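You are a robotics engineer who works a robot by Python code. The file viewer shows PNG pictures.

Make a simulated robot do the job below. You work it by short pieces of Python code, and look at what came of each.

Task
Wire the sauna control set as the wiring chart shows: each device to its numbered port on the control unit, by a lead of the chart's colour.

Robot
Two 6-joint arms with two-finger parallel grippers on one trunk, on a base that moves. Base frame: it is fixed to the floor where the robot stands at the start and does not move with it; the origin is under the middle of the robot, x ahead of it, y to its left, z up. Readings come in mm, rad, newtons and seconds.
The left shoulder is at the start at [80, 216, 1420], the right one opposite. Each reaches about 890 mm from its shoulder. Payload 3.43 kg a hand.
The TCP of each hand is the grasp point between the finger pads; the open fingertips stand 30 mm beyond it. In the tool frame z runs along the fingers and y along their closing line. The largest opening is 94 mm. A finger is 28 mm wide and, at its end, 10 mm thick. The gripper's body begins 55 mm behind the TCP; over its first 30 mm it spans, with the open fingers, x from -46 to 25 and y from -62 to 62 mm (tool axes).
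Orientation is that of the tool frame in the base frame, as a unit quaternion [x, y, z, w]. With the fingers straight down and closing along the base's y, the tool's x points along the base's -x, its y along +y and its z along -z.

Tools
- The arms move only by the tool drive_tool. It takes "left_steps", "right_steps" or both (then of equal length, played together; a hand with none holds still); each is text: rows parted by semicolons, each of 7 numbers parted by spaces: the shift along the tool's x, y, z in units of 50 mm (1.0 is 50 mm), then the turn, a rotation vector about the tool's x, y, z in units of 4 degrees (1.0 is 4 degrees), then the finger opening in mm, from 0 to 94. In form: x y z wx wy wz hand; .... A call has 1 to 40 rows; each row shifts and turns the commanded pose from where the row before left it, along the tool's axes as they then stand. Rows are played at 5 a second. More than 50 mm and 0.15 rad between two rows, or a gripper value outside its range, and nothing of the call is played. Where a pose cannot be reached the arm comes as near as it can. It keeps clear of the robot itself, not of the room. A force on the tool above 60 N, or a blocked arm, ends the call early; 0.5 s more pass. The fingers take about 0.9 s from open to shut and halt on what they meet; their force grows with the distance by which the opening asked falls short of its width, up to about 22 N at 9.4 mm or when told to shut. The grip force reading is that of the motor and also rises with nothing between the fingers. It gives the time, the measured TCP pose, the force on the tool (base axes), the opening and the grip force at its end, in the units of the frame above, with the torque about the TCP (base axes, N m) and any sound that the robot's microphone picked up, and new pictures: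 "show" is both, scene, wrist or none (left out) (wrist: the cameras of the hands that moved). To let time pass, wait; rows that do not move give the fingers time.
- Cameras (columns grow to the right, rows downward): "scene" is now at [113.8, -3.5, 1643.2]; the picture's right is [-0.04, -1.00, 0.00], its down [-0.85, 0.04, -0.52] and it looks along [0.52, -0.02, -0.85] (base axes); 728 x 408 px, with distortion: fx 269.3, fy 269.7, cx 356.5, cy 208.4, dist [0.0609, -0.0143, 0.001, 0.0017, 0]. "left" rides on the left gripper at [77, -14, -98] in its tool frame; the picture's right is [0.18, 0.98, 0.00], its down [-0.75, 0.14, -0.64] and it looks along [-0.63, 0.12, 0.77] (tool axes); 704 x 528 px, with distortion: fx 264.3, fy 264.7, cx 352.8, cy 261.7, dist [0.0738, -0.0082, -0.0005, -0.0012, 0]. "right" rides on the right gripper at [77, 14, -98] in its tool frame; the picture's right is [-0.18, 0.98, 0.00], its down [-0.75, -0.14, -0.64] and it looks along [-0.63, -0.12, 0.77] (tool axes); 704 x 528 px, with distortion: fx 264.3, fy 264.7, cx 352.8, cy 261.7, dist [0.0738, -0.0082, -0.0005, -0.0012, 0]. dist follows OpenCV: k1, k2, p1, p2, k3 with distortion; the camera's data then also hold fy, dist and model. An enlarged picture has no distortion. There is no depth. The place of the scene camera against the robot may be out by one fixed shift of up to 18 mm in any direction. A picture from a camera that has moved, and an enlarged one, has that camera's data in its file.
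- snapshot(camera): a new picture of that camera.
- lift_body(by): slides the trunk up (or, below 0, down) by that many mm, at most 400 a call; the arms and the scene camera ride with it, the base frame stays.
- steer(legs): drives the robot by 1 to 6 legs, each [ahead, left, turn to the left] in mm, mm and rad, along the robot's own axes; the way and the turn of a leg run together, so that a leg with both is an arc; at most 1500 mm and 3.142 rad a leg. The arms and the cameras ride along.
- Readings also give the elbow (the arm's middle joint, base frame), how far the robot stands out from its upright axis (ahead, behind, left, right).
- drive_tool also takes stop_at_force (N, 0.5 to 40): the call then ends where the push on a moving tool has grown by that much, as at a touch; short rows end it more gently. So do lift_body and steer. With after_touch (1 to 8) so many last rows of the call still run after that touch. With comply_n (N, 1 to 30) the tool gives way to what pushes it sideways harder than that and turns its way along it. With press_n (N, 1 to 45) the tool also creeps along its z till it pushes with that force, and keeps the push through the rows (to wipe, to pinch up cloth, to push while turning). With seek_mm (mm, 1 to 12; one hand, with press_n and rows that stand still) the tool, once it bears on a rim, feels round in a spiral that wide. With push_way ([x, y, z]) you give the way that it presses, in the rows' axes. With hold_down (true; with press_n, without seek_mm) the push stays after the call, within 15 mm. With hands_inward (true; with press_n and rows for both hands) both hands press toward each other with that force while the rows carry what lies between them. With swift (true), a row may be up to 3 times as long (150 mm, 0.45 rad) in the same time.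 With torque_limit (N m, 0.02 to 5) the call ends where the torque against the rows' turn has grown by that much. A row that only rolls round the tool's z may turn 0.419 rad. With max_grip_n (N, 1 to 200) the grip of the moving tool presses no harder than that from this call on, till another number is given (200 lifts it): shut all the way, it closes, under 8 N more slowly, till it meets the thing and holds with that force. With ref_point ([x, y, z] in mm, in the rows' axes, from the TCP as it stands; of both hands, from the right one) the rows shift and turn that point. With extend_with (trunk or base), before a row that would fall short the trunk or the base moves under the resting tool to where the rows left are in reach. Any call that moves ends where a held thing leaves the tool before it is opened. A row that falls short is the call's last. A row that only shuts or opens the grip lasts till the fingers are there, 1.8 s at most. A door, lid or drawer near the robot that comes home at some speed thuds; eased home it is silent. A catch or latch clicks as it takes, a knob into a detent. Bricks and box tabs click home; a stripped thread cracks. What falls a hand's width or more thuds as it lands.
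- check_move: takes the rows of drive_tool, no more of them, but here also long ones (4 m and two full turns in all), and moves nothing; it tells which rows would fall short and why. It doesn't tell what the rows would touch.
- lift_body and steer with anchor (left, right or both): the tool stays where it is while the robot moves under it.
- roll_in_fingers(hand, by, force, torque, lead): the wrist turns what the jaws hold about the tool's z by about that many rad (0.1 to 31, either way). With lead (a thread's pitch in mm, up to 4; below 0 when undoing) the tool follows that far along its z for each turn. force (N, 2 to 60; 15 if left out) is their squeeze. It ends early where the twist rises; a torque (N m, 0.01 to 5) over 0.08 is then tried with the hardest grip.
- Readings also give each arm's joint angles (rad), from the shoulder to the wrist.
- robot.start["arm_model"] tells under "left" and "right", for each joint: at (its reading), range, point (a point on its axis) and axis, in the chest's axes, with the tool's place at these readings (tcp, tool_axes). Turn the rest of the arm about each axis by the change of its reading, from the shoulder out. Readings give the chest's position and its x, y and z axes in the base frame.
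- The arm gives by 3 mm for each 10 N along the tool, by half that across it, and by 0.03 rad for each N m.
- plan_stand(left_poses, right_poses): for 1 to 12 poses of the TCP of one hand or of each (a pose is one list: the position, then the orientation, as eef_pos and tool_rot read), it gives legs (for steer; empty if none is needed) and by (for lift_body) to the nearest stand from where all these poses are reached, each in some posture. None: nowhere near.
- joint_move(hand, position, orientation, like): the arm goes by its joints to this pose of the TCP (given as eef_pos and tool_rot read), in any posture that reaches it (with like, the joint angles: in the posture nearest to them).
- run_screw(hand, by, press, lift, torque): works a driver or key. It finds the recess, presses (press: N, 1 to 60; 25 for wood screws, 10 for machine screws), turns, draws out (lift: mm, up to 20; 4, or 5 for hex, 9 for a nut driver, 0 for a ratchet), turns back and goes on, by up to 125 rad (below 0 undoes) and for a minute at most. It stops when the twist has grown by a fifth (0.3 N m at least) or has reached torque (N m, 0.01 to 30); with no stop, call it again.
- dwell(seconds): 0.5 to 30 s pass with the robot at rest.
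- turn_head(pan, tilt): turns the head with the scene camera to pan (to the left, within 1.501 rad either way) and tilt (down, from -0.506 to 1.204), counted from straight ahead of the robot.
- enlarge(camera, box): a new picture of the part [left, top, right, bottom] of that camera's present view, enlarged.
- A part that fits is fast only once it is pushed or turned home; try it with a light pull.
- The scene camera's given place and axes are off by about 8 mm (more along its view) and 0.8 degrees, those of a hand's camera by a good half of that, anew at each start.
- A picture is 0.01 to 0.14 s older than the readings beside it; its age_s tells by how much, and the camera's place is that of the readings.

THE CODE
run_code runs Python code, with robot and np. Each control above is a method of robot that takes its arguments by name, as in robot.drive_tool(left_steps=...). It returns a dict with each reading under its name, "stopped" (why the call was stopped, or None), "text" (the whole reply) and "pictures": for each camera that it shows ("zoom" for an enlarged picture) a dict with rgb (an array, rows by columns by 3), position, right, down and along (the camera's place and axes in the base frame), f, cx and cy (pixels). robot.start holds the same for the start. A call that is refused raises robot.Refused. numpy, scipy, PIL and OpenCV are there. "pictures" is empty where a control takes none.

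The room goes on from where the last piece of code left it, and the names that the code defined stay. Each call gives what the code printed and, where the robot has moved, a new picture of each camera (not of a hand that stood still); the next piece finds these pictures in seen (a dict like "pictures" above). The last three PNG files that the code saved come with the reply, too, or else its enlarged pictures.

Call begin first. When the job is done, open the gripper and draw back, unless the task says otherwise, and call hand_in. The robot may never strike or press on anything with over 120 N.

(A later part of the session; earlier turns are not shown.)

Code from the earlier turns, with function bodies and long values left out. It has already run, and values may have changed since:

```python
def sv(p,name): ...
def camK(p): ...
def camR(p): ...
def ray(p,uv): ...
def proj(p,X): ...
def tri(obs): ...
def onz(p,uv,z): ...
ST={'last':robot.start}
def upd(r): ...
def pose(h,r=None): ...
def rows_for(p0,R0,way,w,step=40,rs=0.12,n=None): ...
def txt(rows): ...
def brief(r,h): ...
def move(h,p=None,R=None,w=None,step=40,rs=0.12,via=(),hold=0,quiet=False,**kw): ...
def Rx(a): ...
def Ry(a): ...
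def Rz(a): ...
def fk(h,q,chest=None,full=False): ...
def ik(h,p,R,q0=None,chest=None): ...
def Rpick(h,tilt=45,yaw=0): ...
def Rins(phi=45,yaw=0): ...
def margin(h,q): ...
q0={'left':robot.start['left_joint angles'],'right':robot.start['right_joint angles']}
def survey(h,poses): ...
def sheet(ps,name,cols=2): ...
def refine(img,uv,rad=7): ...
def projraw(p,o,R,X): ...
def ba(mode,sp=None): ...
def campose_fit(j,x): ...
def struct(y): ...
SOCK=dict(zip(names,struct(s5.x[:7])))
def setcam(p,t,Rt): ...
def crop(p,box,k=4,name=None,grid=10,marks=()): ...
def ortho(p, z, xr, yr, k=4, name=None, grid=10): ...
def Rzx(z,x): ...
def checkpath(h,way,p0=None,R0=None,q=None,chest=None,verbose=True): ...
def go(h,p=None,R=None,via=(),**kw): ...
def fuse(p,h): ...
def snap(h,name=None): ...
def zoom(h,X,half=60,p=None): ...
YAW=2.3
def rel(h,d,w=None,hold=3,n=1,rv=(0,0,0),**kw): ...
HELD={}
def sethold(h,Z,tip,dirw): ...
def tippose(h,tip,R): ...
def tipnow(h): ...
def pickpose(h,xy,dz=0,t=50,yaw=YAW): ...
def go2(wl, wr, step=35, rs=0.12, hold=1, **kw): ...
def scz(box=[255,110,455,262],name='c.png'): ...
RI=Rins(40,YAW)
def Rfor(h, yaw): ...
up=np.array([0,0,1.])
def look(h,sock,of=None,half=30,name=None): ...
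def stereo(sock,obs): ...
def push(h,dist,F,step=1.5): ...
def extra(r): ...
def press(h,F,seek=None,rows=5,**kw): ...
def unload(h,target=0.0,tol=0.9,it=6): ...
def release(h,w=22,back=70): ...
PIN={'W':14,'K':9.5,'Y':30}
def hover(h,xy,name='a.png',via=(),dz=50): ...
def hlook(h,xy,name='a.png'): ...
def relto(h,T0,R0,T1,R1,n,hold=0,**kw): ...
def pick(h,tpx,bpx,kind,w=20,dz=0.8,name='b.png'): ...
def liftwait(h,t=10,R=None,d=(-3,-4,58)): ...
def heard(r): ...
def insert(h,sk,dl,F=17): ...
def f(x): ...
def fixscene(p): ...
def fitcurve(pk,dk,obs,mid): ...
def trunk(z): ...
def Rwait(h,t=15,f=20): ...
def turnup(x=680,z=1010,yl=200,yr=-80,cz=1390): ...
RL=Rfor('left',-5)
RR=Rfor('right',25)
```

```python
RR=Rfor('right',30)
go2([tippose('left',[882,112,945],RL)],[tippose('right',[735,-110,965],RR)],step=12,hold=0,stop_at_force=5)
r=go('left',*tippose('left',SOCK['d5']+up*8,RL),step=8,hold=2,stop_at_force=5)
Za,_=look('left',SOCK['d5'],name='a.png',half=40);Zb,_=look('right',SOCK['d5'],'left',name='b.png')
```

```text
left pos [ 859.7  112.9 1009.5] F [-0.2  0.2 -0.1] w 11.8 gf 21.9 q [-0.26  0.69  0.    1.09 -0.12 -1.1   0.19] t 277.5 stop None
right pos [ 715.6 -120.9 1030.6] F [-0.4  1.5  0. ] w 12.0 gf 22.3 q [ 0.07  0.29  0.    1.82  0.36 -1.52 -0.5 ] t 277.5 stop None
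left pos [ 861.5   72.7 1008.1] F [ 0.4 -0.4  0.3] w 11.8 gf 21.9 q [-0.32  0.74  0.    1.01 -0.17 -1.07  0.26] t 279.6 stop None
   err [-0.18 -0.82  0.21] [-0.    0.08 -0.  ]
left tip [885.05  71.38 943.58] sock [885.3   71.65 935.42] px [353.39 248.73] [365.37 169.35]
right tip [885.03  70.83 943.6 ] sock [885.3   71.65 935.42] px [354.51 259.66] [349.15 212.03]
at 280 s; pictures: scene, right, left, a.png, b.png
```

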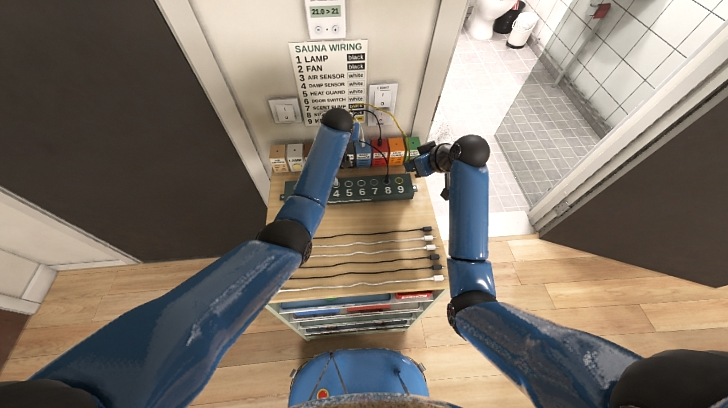

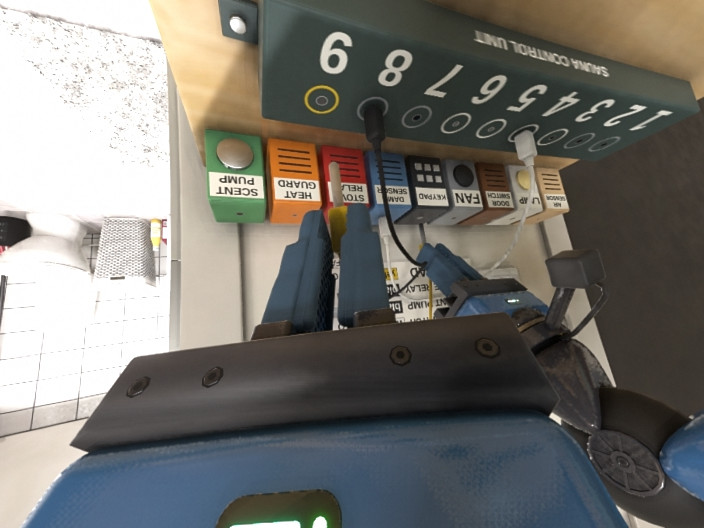

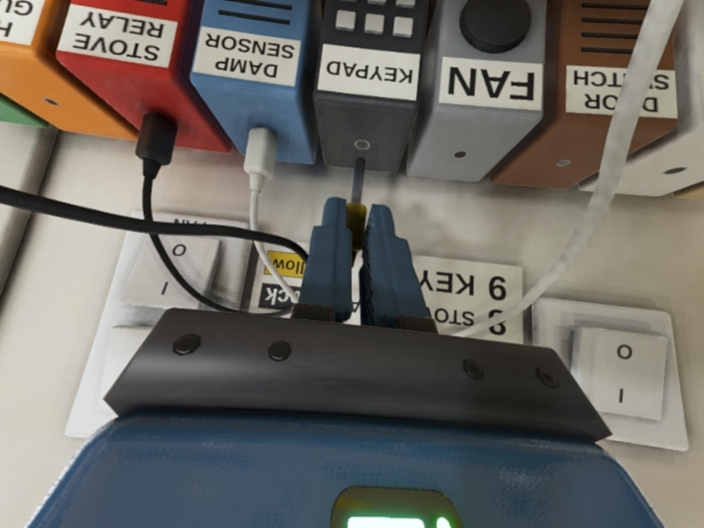

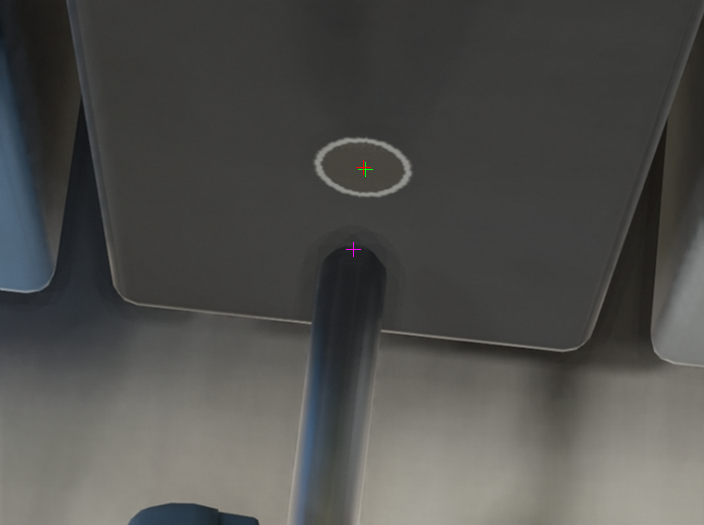

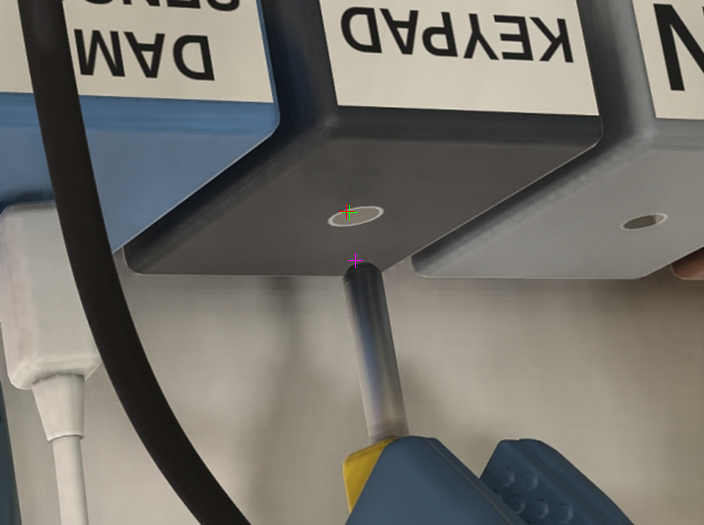

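```python
def insert(h,sk,dl,F=17):
    S_=SOCK[sk];pin=PIN[HELD[h]['kind']];z0=tipnow(h)[0][2]-dl[2]
    dep=lambda: z0-tipnow(h)[0][2]
    r=rel(h,[-dl[0],-dl[1],-(dl[2]-2.5)],n=2,hold=2)
    r=press(h,6,rows=8);sn=heard(r);print('depth',dep())
    if dep()<2.6:
        r=press(h,11,seek=2.5);sn|=heard(r);print('depth',dep())
    if dep()>2.6:
        for F_ in (12,12,F,F):
            d0=dep()
            if F_<F and d0>pin-6: continue
            r=press(h,F_,rows=8);sn|=heard(r);print('depth',dep())
            if sn and F_==F: break
    print('depth',dep(),'of',pin,'snap',sn)
    return sn and dep()>pin-2
dl=stereo(SOCK['d5'],[(Za,(363,167),(353,248)),(Zb,(356,216),(361,264))])
ok=insert('left','d5',dl)
Za,_=look('left',SOCK['d5'],name='a.png',half=40);Zb,_=look('right',SOCK['d5'],'left',name='b.png')
```

```text
tip-sock [ 0.68 -0.06  7.75] res [-0.14  0.36  0.22 -0.67]
tip [885.11  72.11 925.1 ] F [-0.5, 0.4, 3.7] w 11.8 t 282.3 []
depth 10.74109837741878
tip [883.52  72.2  914.96] F [-2.3, 0.3, 11.1] w 11.8 t 284.2 []
depth 20.888853463490477
tip [885.02  70.1  912.16] F [-2.3, 0.2, 9.1] w 11.8 t 286.0 []
depth 23.688853463490545
tip [884.64  71.6  905.67] F [-2.5, 2.1, 16.4] w 11.8 t 288.0 ['heard: snap']
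depth 30.17764059550234
depth 30.17764059550234 of 30 snap True
left tip [884.51  71.75 905.18] sock [885.3   71.65 935.42] px [379.6   50.18] [341.11 370.32]
right tip [884.64  71.6  905.67] sock [885.3   71.65 935.42] px [343.32 147.53] [370.94 321.02]
at 288 s; pictures: scene, right, left, a.png, b.png
```

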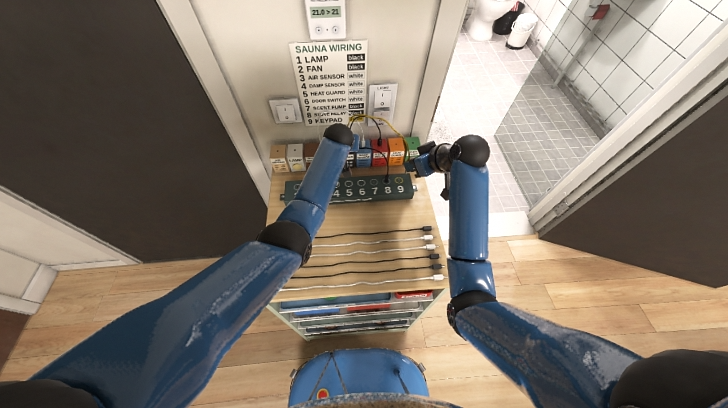

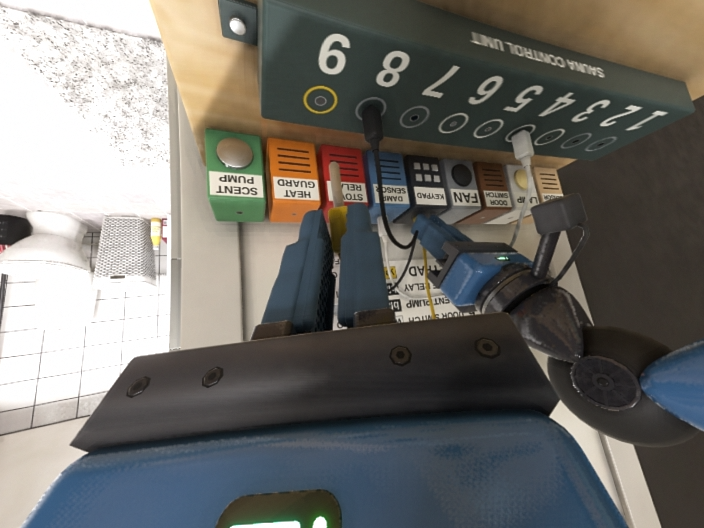

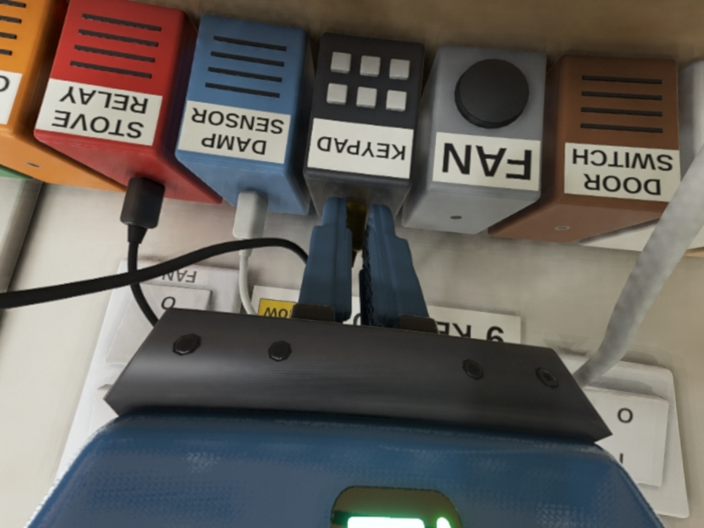

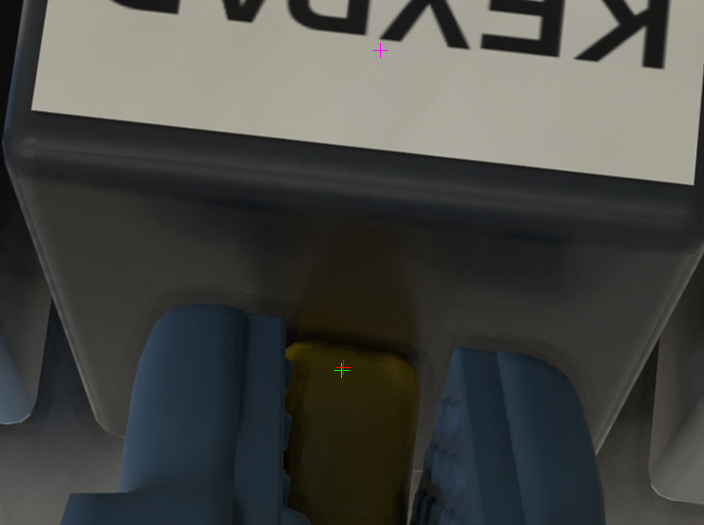

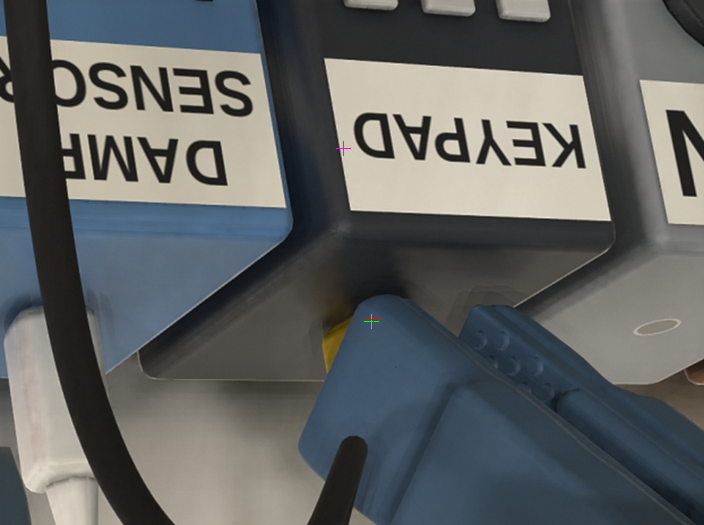

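```python
release('left',back=100)
sv(zoom('left',SOCK['d5']+up*12,40),'c.png')
go('left',[640,110,1020],Rins(35,-55),via=[([700,110,1080],Rins(40,-15))],w=34,quiet=True)
RR=Rfor('right',15)
p,R=tippose('right',SOCK['p9']+up*8,RR)
go('right',p,R,via=[(p+[0,-5,35],R)],step=20,hold=2)
Za,_=look('right',SOCK['p9'],name='a.png',half=40);Zb,_=look('left',SOCK['p9'],'right',name='b.png')
```

```text
unloaded F [0.1, -0.2, -1.2] tip [883.15  71.42 906.34] []
open F [-0.7, 1.1, -0.4] 21.9 []
back F [0.4, 0.2, -0.2] []
right pos [ 739.4 -108.7  969.4] F [-0.2 -1.2 -0.7] w 12.0 gf 22.3 q [-0.03  0.27  0.    1.66  0.16 -1.25 -0.23] t 301.2 stop None
   err [-0.83 -0.71 -1.92] [0.27 0.02 0.39]
right tip [ 763.66 -101.82  902.35] sock [ 764.61 -101.25  896.42] px [350.14 242.08] [348.59 190.26]
left tip [ 763.72 -101.48  902.52] sock [ 764.61 -101.25  896.42] px [356.75 256.71] [366.46 224.52]
at 301 s; pictures: scene, right, left, c.png, a.png, b.png
```

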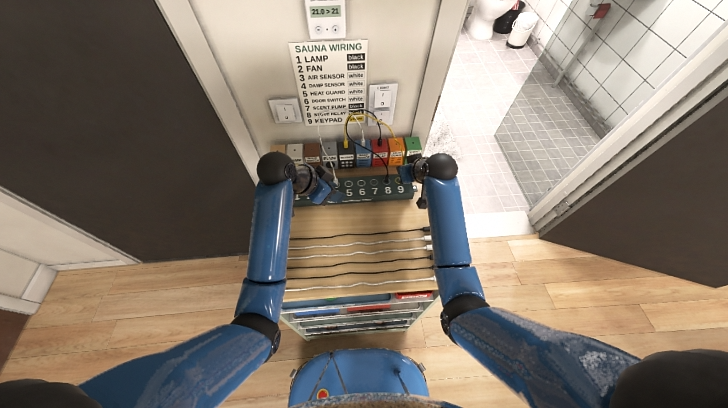

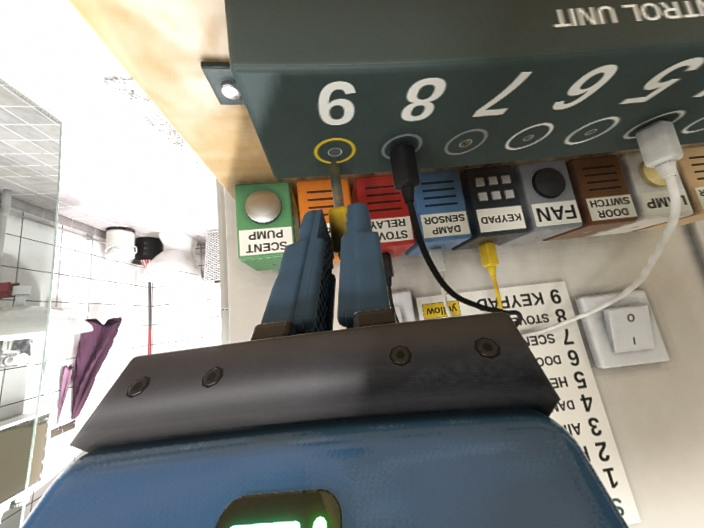

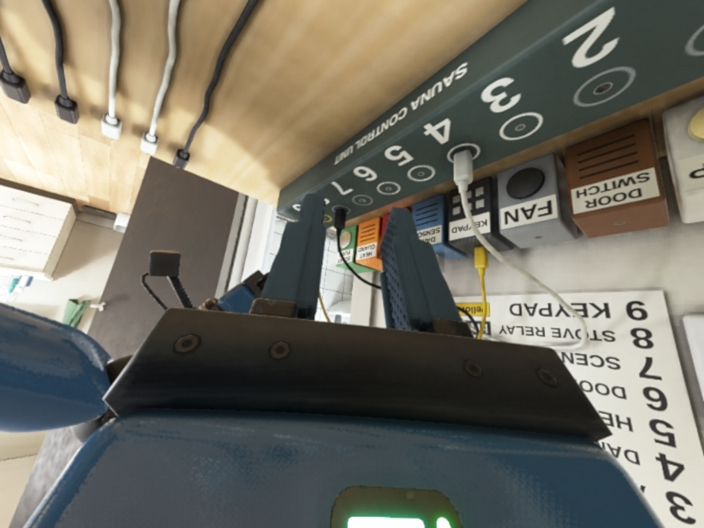

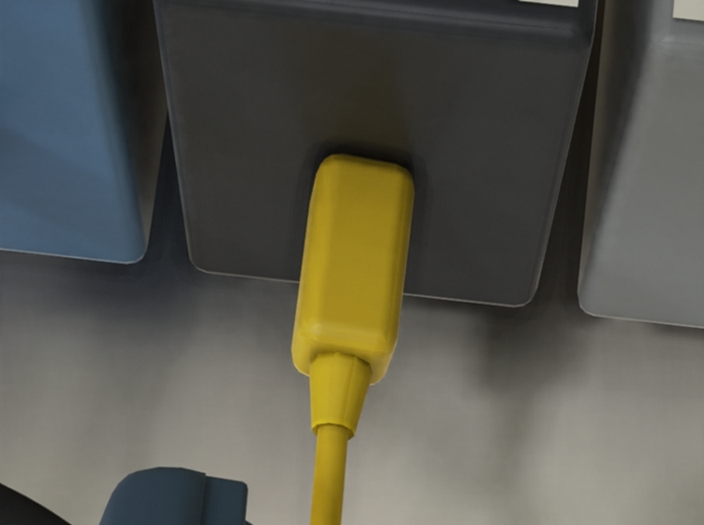

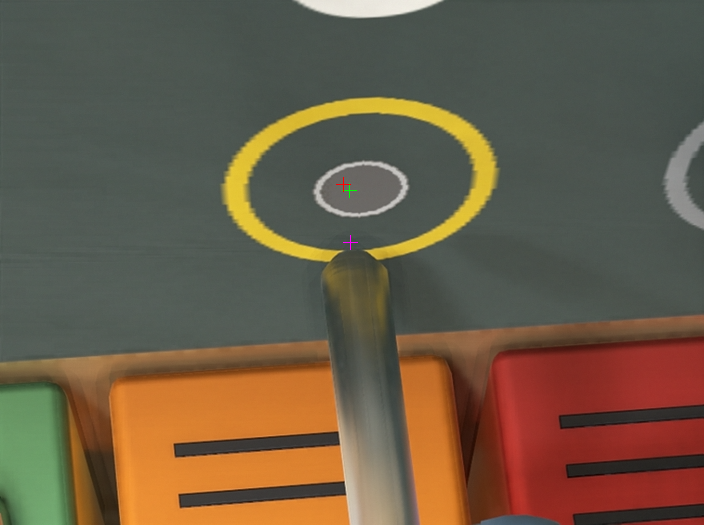

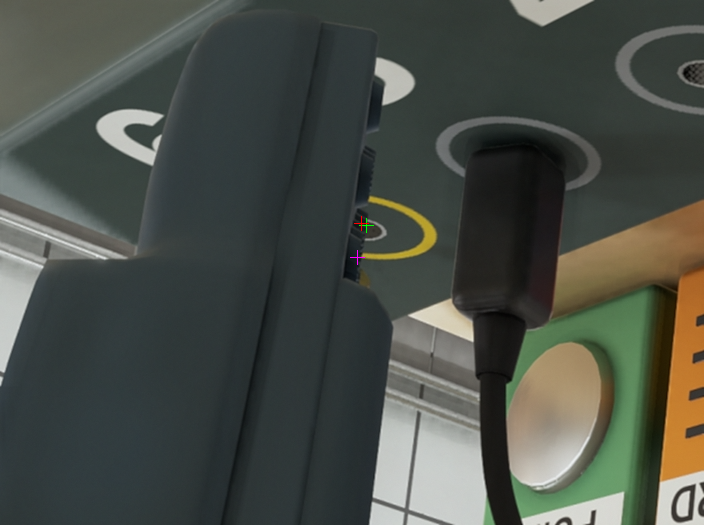

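```python
r=rel('left',[0,0,0],w=80,hold=5)
Za,_=look('right',SOCK['p9'],name='a.png',half=40);Zb,_=look('left',SOCK['p9'],'right',name='b.png')
```

```text
right tip [ 763.65 -101.85  902.75] sock [ 764.61 -101.25  896.42] px [350.14 242.08] [348.46 186.48]
left tip [ 763.72 -101.48  902.92] sock [ 764.61 -101.25  896.42] px [350.12 252.94] [360.13 218.56]
at 303 s; pictures: scene, left, a.png, b.png
```

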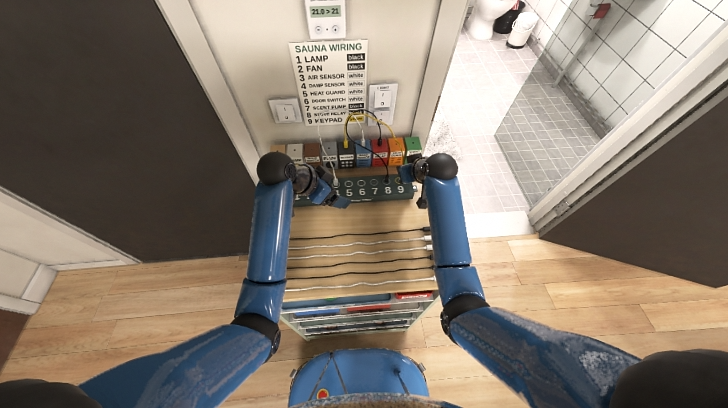

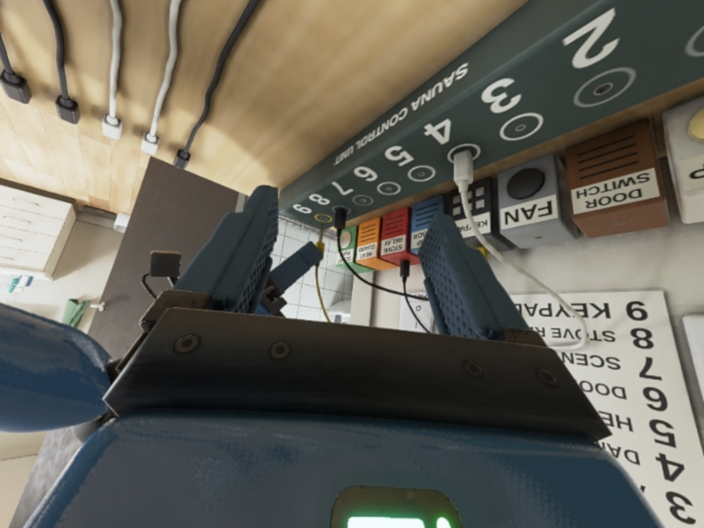

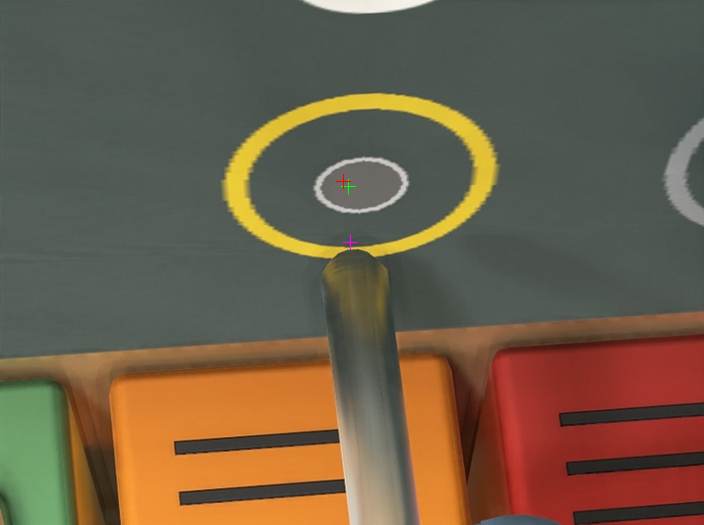

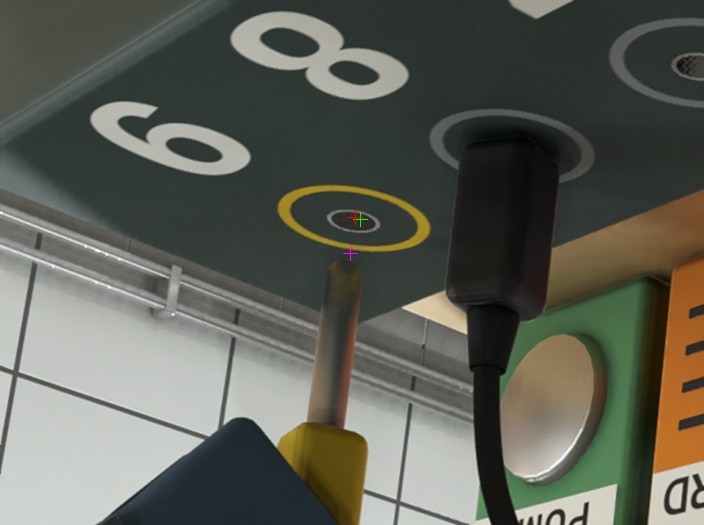

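```python
dl=stereo(SOCK['p9'],[(Za,(361,185),(354,252)),(Zb,(353,221),(346,258))])
ok=insert('right','p9',dl)
Zb,_=look('left',SOCK['p9'],'right',name='b.png')
if ok:
    release('right');sv(zoom('right',SOCK['p9']+up*12,40),'a.png')
    go('right',[650,-230,1010],Rins(38,15),quiet=True)
    go('left',[620,250,1020],Rins(38,-10),quiet=True,w=34)
    scz([255,80,455,232])
```

```text
tip-sock [ 0.64 -1.32  6.39] res [ 0.02 -0.8   0.38  1.45]
tip [ 763.44 -101.37  885.7 ] F [-2.0, -1.7, 3.0] w 12.0 t 306.1 []
depth 10.836064992453771
tip [ 764.77 -101.72  876.07] F [-1.8, -1.1, 11.4] w 12.0 t 308.1 []
depth 20.468481587607016
tip [ 765.05 -101.74  875.99] F [-1.3, -0.9, 11.0] w 12.0 t 309.8 []
depth 20.54303888321965
tip [ 763.34 -101.04  866.07] F [-3.0, -3.9, 16.5] w 12.0 t 311.6 ['heard: snap']
depth 30.468480603715534
depth 30.468480603715534 of 30 snap True
left tip [ 763.34 -101.04  866.07] sock [ 764.61 -101.25  896.42] px [370.37 151.74] [353.7  318.46]
unloaded F [1.3, 0.0, 0.7] tip [ 762.89 -101.17  866.02] []
open F [0.4, 0.0, 0.0] 21.9 []
back F [0.0, 0.9, -0.7] []
at 322 s; pictures: scene, right, left, b.png, a.png, c.png
```

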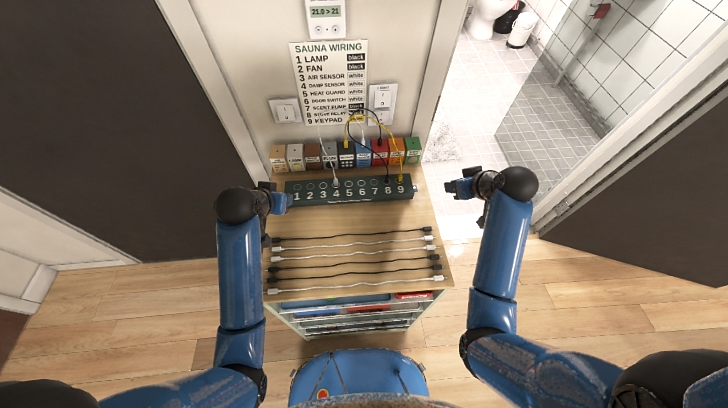

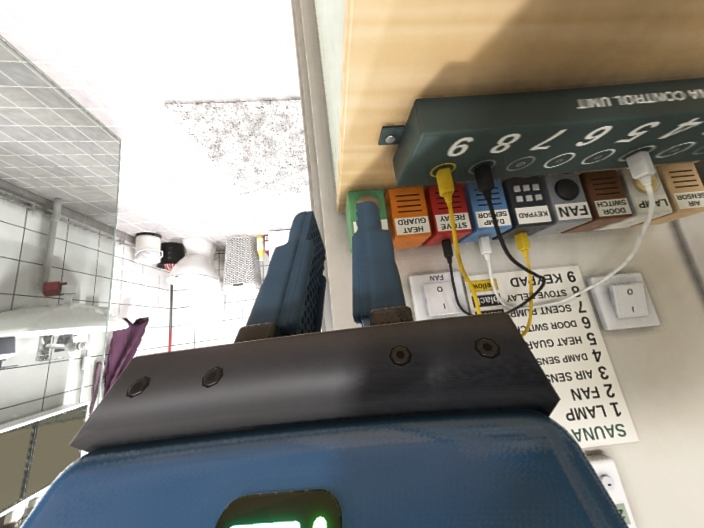

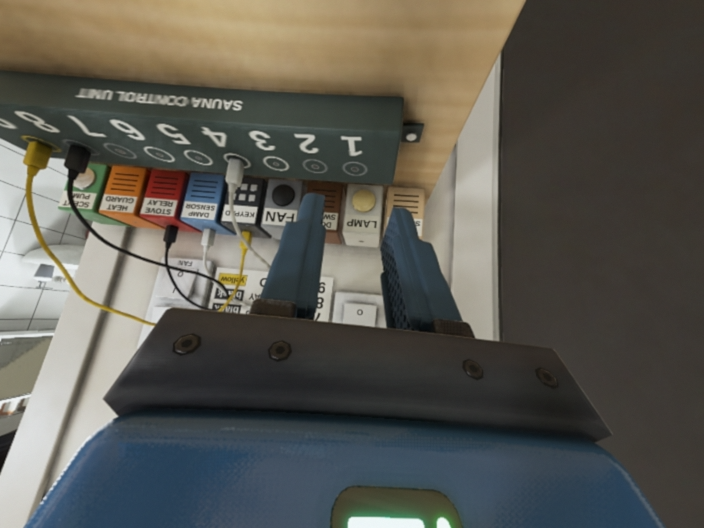

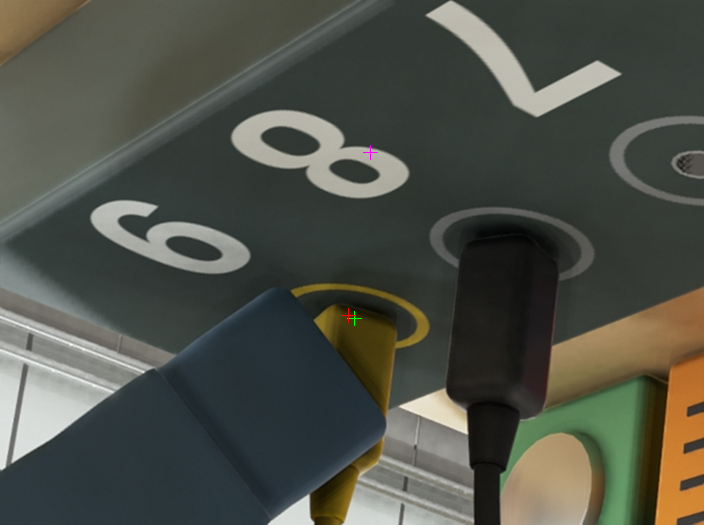

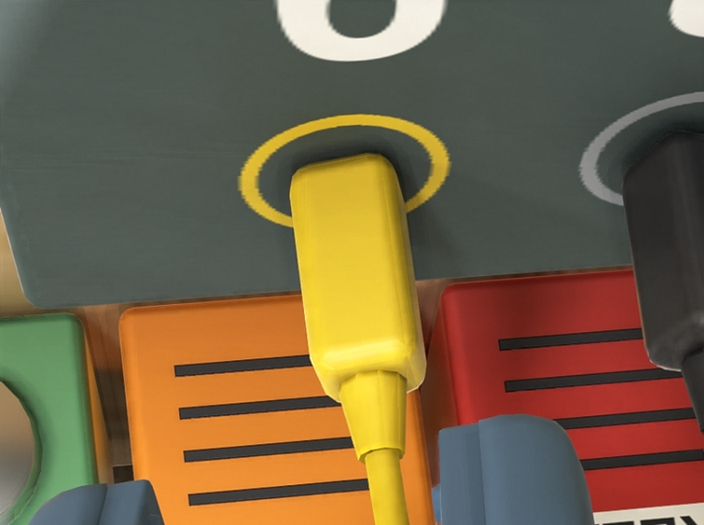

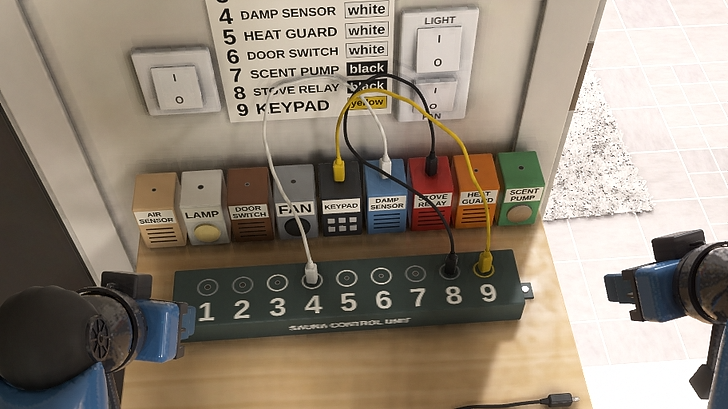

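```python
trunk(1450)
hover('left',(578,282))
```

```text
chest [90.4, 56.4, 1448.7] None
at 328 s; pictures: scene, right, left, a.png
```

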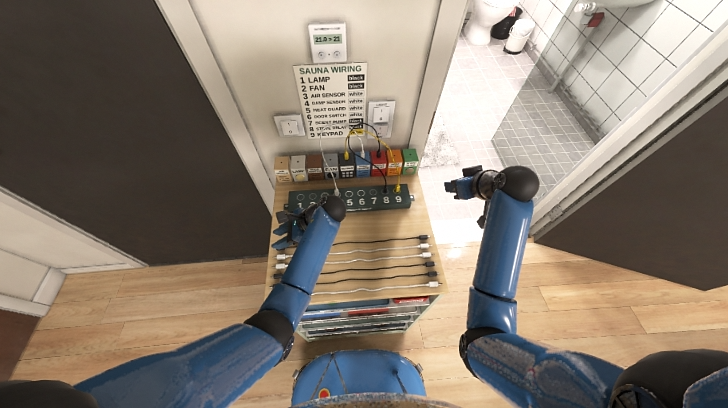

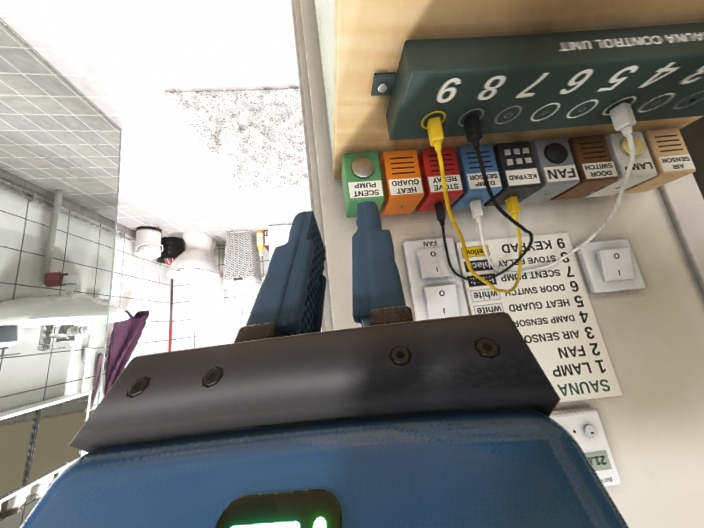

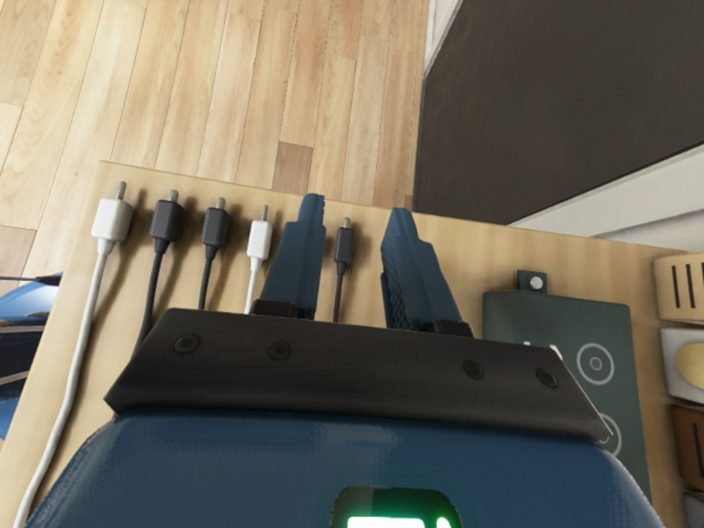

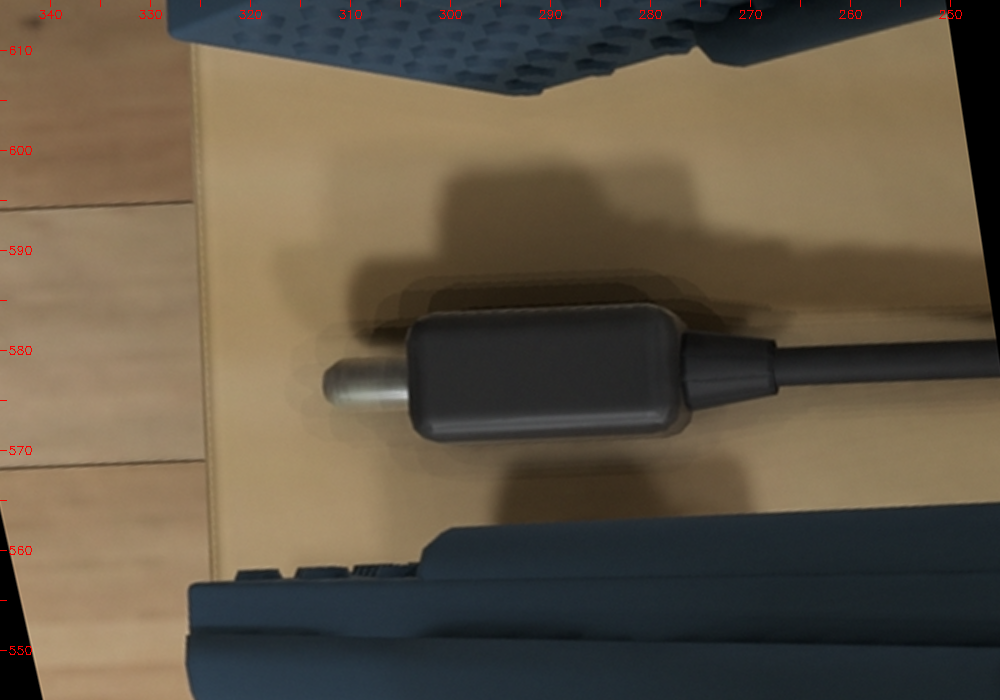

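```python
pick('left',(322,383),(777,366),'K')
liftwait('left',R=Rwait('left',15,12),d=(-3,-3,58))
hover('right',(598,-163),via=[([630,-180,1000],Rins(35,0))])
```

```text
tip [576.7 312.8] yaw 2.139726140603467
corner [578.49 282.34 862.08] want [577.86 281.62] 862.0999999999999 F [0.1, 0.1, -0.2] []
w 12.0 gf 21.6 F [-0.5, -0.4, 0.4]
{'tip': array([ 9.53,  0.2 , 49.54]), 'd': array([0.64, 0.  , 0.77]), 'kind': 'K'}
at 339 s; pictures: scene, right, left, b.png, a.png
```

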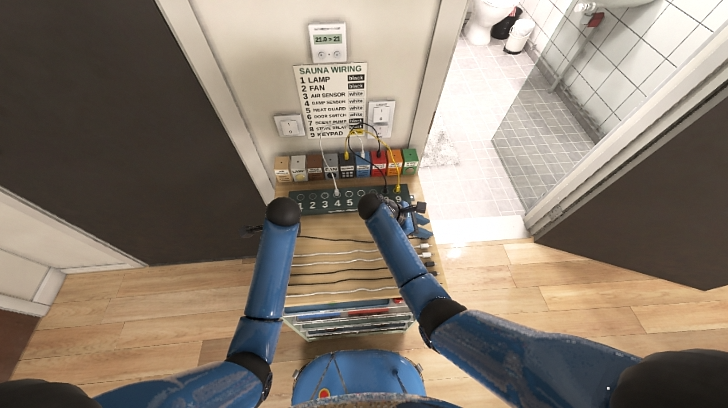

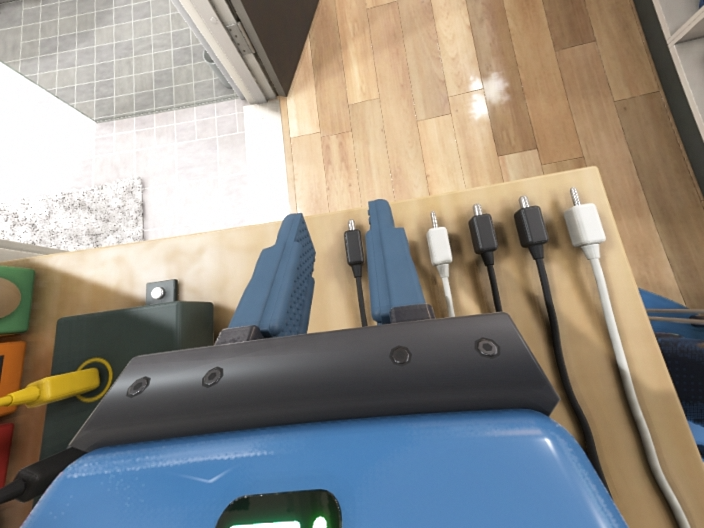

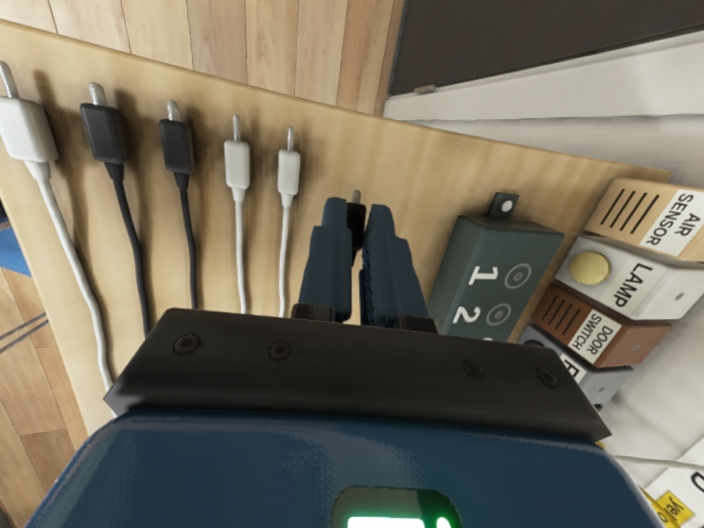

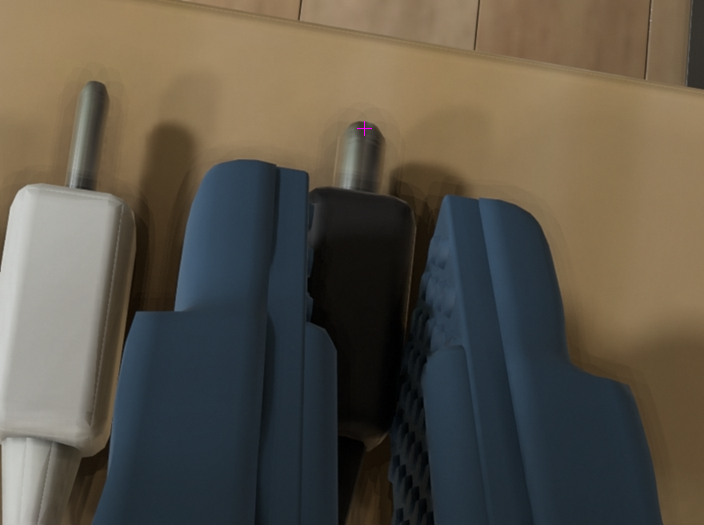

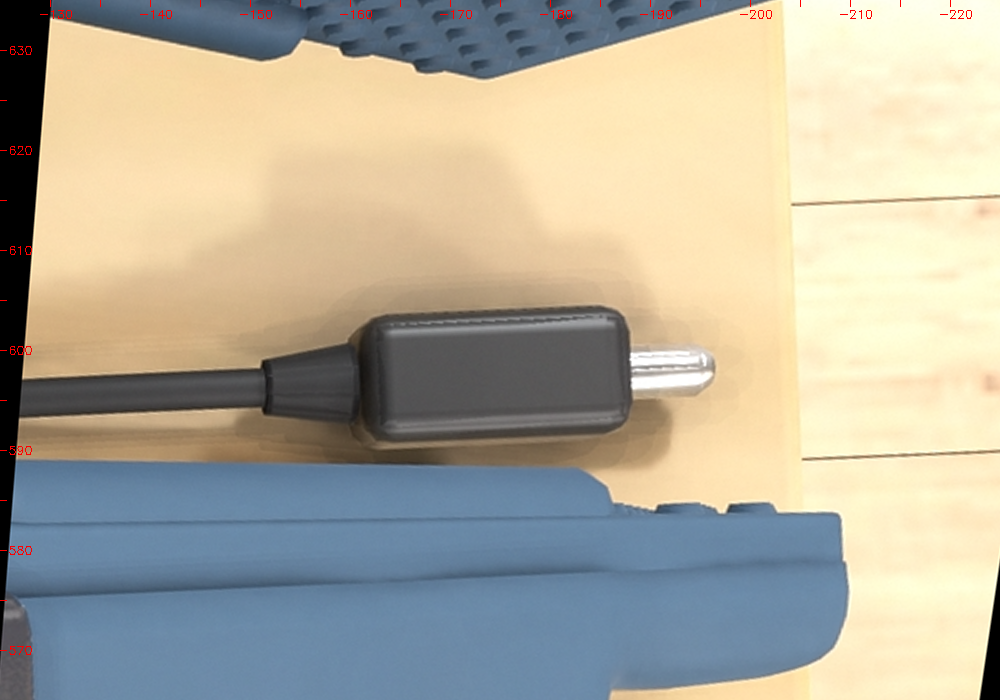

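```python
pick('right',(716,369),(263,388),'K')
turnup(x=650,z=975,yl=210,yr=-80)
RL=Rfor('left',-15);RR=Rfor('right',30)
go2([tippose('left',[720,160,1045],RL),tippose('left',[882,124,1040],RL)],[tippose('right',[680,-70,1030],RR),tippose('right',[715,-50,1030],RR)],step=25,hold=0)
go2([tippose('left',[882,126,975],RL),tippose('left',SOCK['d4']+up*8,RL)],[tippose('right',[710,-50,1000],RR),tippose('right',[710,-50,985],RR)],step=12,hold=2,stop_at_force=5)
Za,_=look('left',SOCK['d4'],name='a.png');Zb,_=look('right',SOCK['d4'],'left',name='c.png')
```

```text
tip [ 598.1 -196.6] yaw 2.4017265420214953
corner [ 594.87 -164.6   864.36] want [ 596.79 -165.43] 862.0999999999999 F [0.1, 1.0, -0.5] []
w 12.1 gf 22.2 F [0.2, -0.6, -0.3]
{'tip': array([10.09,  0.2 , 52.  ]), 'd': array([0.64, 0.  , 0.77]), 'kind': 'K'}
left pos [ 625.7  207.6 1074.6] F [-0.4 -0.2 -0.2] w 12.0 gf 22.0 q [-0.21  0.02  0.    2.13 -0.16 -1.48  0.21] t 349.7 stop None
right pos [ 625.8  -80.  1078.7] F [-0.7  0.5 -0.6] w 12.0 gf 22.1 q [-0.23  0.03  0.    2.14 -0.13 -1.48  0.16] t 349.7 stop None
chest [90.8, 55.7, 1392.9] None
left pos [ 858.5  132.3 1084.6] F [-0.7 -0.1 -0.6] w 12.0 gf 22.2 q [-0.19  0.72  0.    1.28  0.05 -1.3  -0.07] t 354.0 stop None
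right pos [ 691.5  -62.8 1074.9] F [0.5 0.9 0. ] w 12.0 gf 22.3 q [-0.07  0.29  0.    1.98  0.29 -1.62 -0.34] t 354.0 stop None
left pos [860.4 137.1 986.8] F [-0.2  0.2  0.5] w 12.0 gf 21.6 q [-0.18  0.66  0.    1.07  0.07 -1.04 -0.1 ] t 358.7 stop None
right pos [ 687.2  -64.  1031.6] F [ 0.4 -0.5 -0.3] w 12.0 gf 22.1 q [-0.07  0.22  0.    1.92  0.29 -1.5  -0.37] t 358.7 stop None
left tip [884.63 130.09 942.28] sock [882.97 129.61 935.42] px [367.93 248.41] [369.49 140.6 ]
right tip [884.21 130.67 942.79] sock [882.97 129.61 935.42] px [358.76 257.5 ] [350.65 213.72]
at 359 s; pictures: scene, right, left, b.png, a.png, c.png
```

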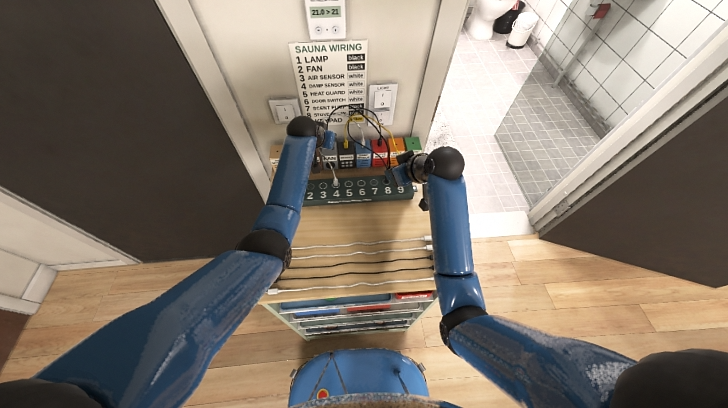

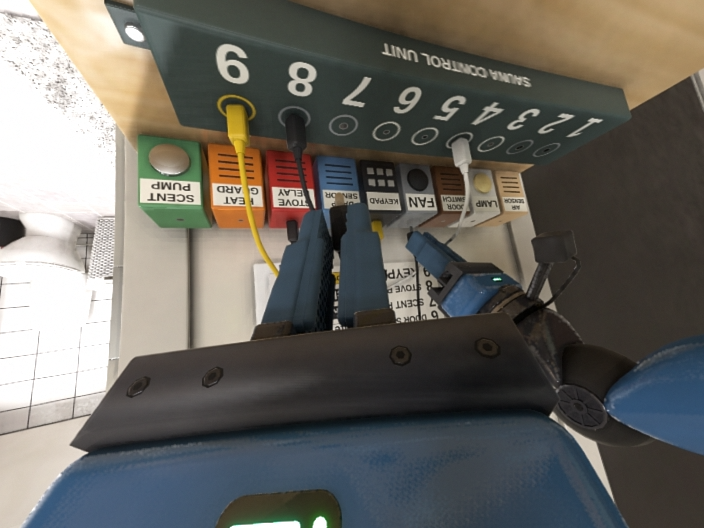

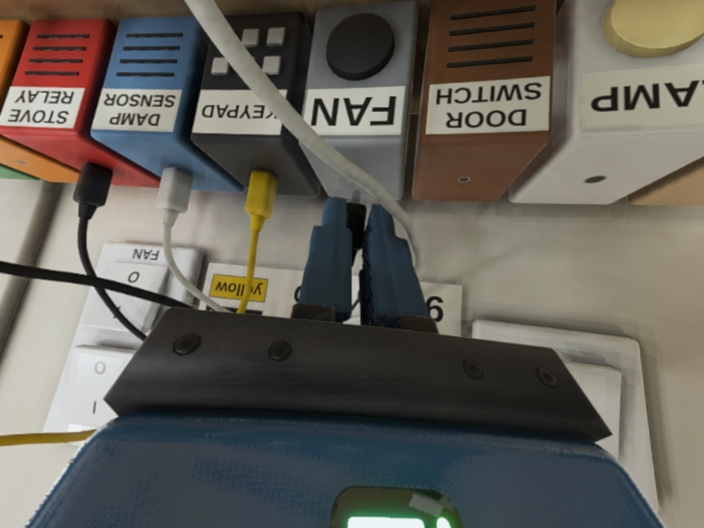

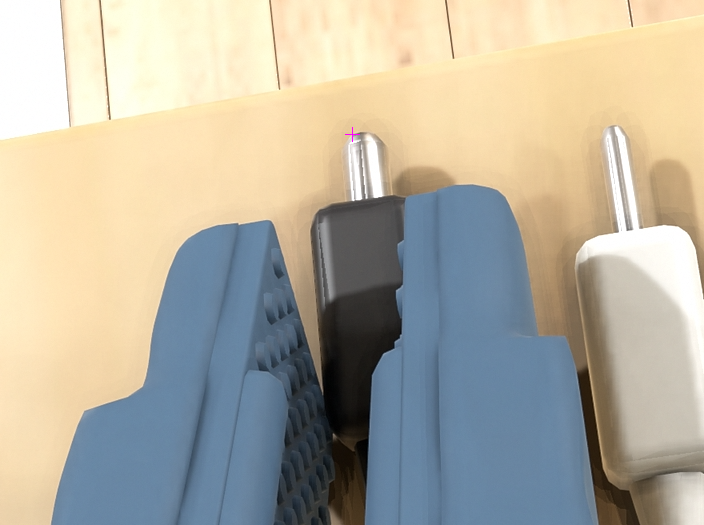

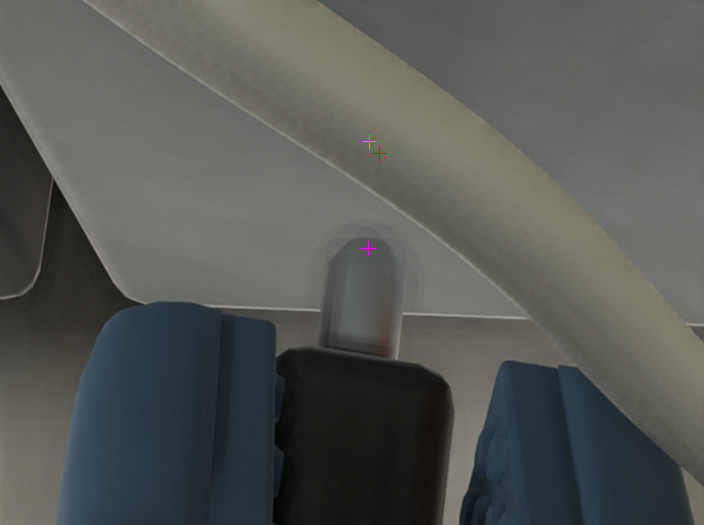

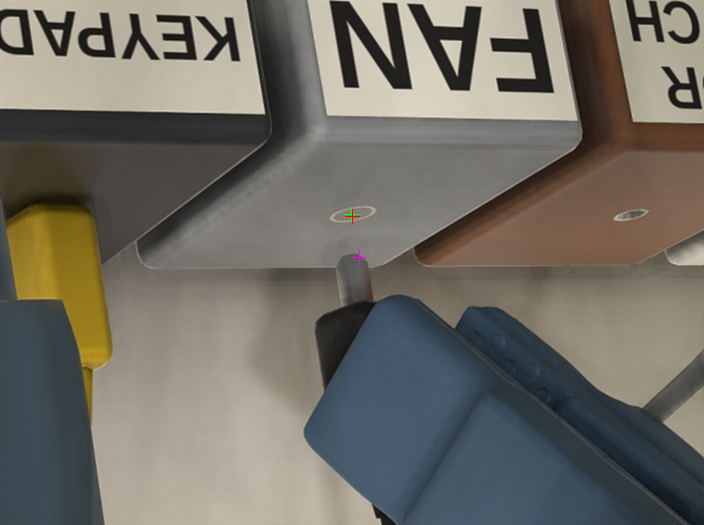

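```python
P=snap('left');u3=proj(P,SOCK['d3'])[0];m3=refine(P['rgb'],np.array([464.,179]),7);u2=proj(P,SOCK['d2'])[0];m2=refine(P['rgb'],np.array([595.,179]),11);print(u3,m3,u2,m2)
k=Za['f']/P['f'];s_=proj(Za,SOCK['d4'])[0]+(m3-u3)*k;print(s_)
dl=stereo(SOCK['d4'],[(Za,s_,(367,239)),(Zb,(353,214),(351,254))])
ok=insert('left','d4',dl)
Za,_=look('left',SOCK['d4'],name='a.png');Zb,_=look('right',SOCK['d4'],'left',name='b.png')
```

```text
[463.19 179.96] [463.75 179.  ] [593.87 180.2 ] [594.75 179.  ]
[374.4  132.14]
tip-sock [ 2.41 -0.04  6.44] res [ 0.05 -0.32 -0.12  0.83]
tip [881.88 129.84 932.54] F [-1.8, 0.8, 4.6] w 12.0 t 361.7 []
depth 3.8048257435235655
tip [881.35 131.05 926.07] F [-3.4, 1.2, 15.3] w 12.0 t 363.5 ['heard: snap']
depth 10.279569788046842
depth 10.279569788046842 of 9.5 snap True
left tip [881.26 130.82 926.31] sock [882.97 129.61 935.42] px [376.73 127.11] [346.64 265.58]
right tip [881.35 131.05 926.07] sock [882.97 129.61 935.42] px [358.69 215.08] [354.97 270.19]
at 364 s; pictures: scene, left, a.png, b.png
```

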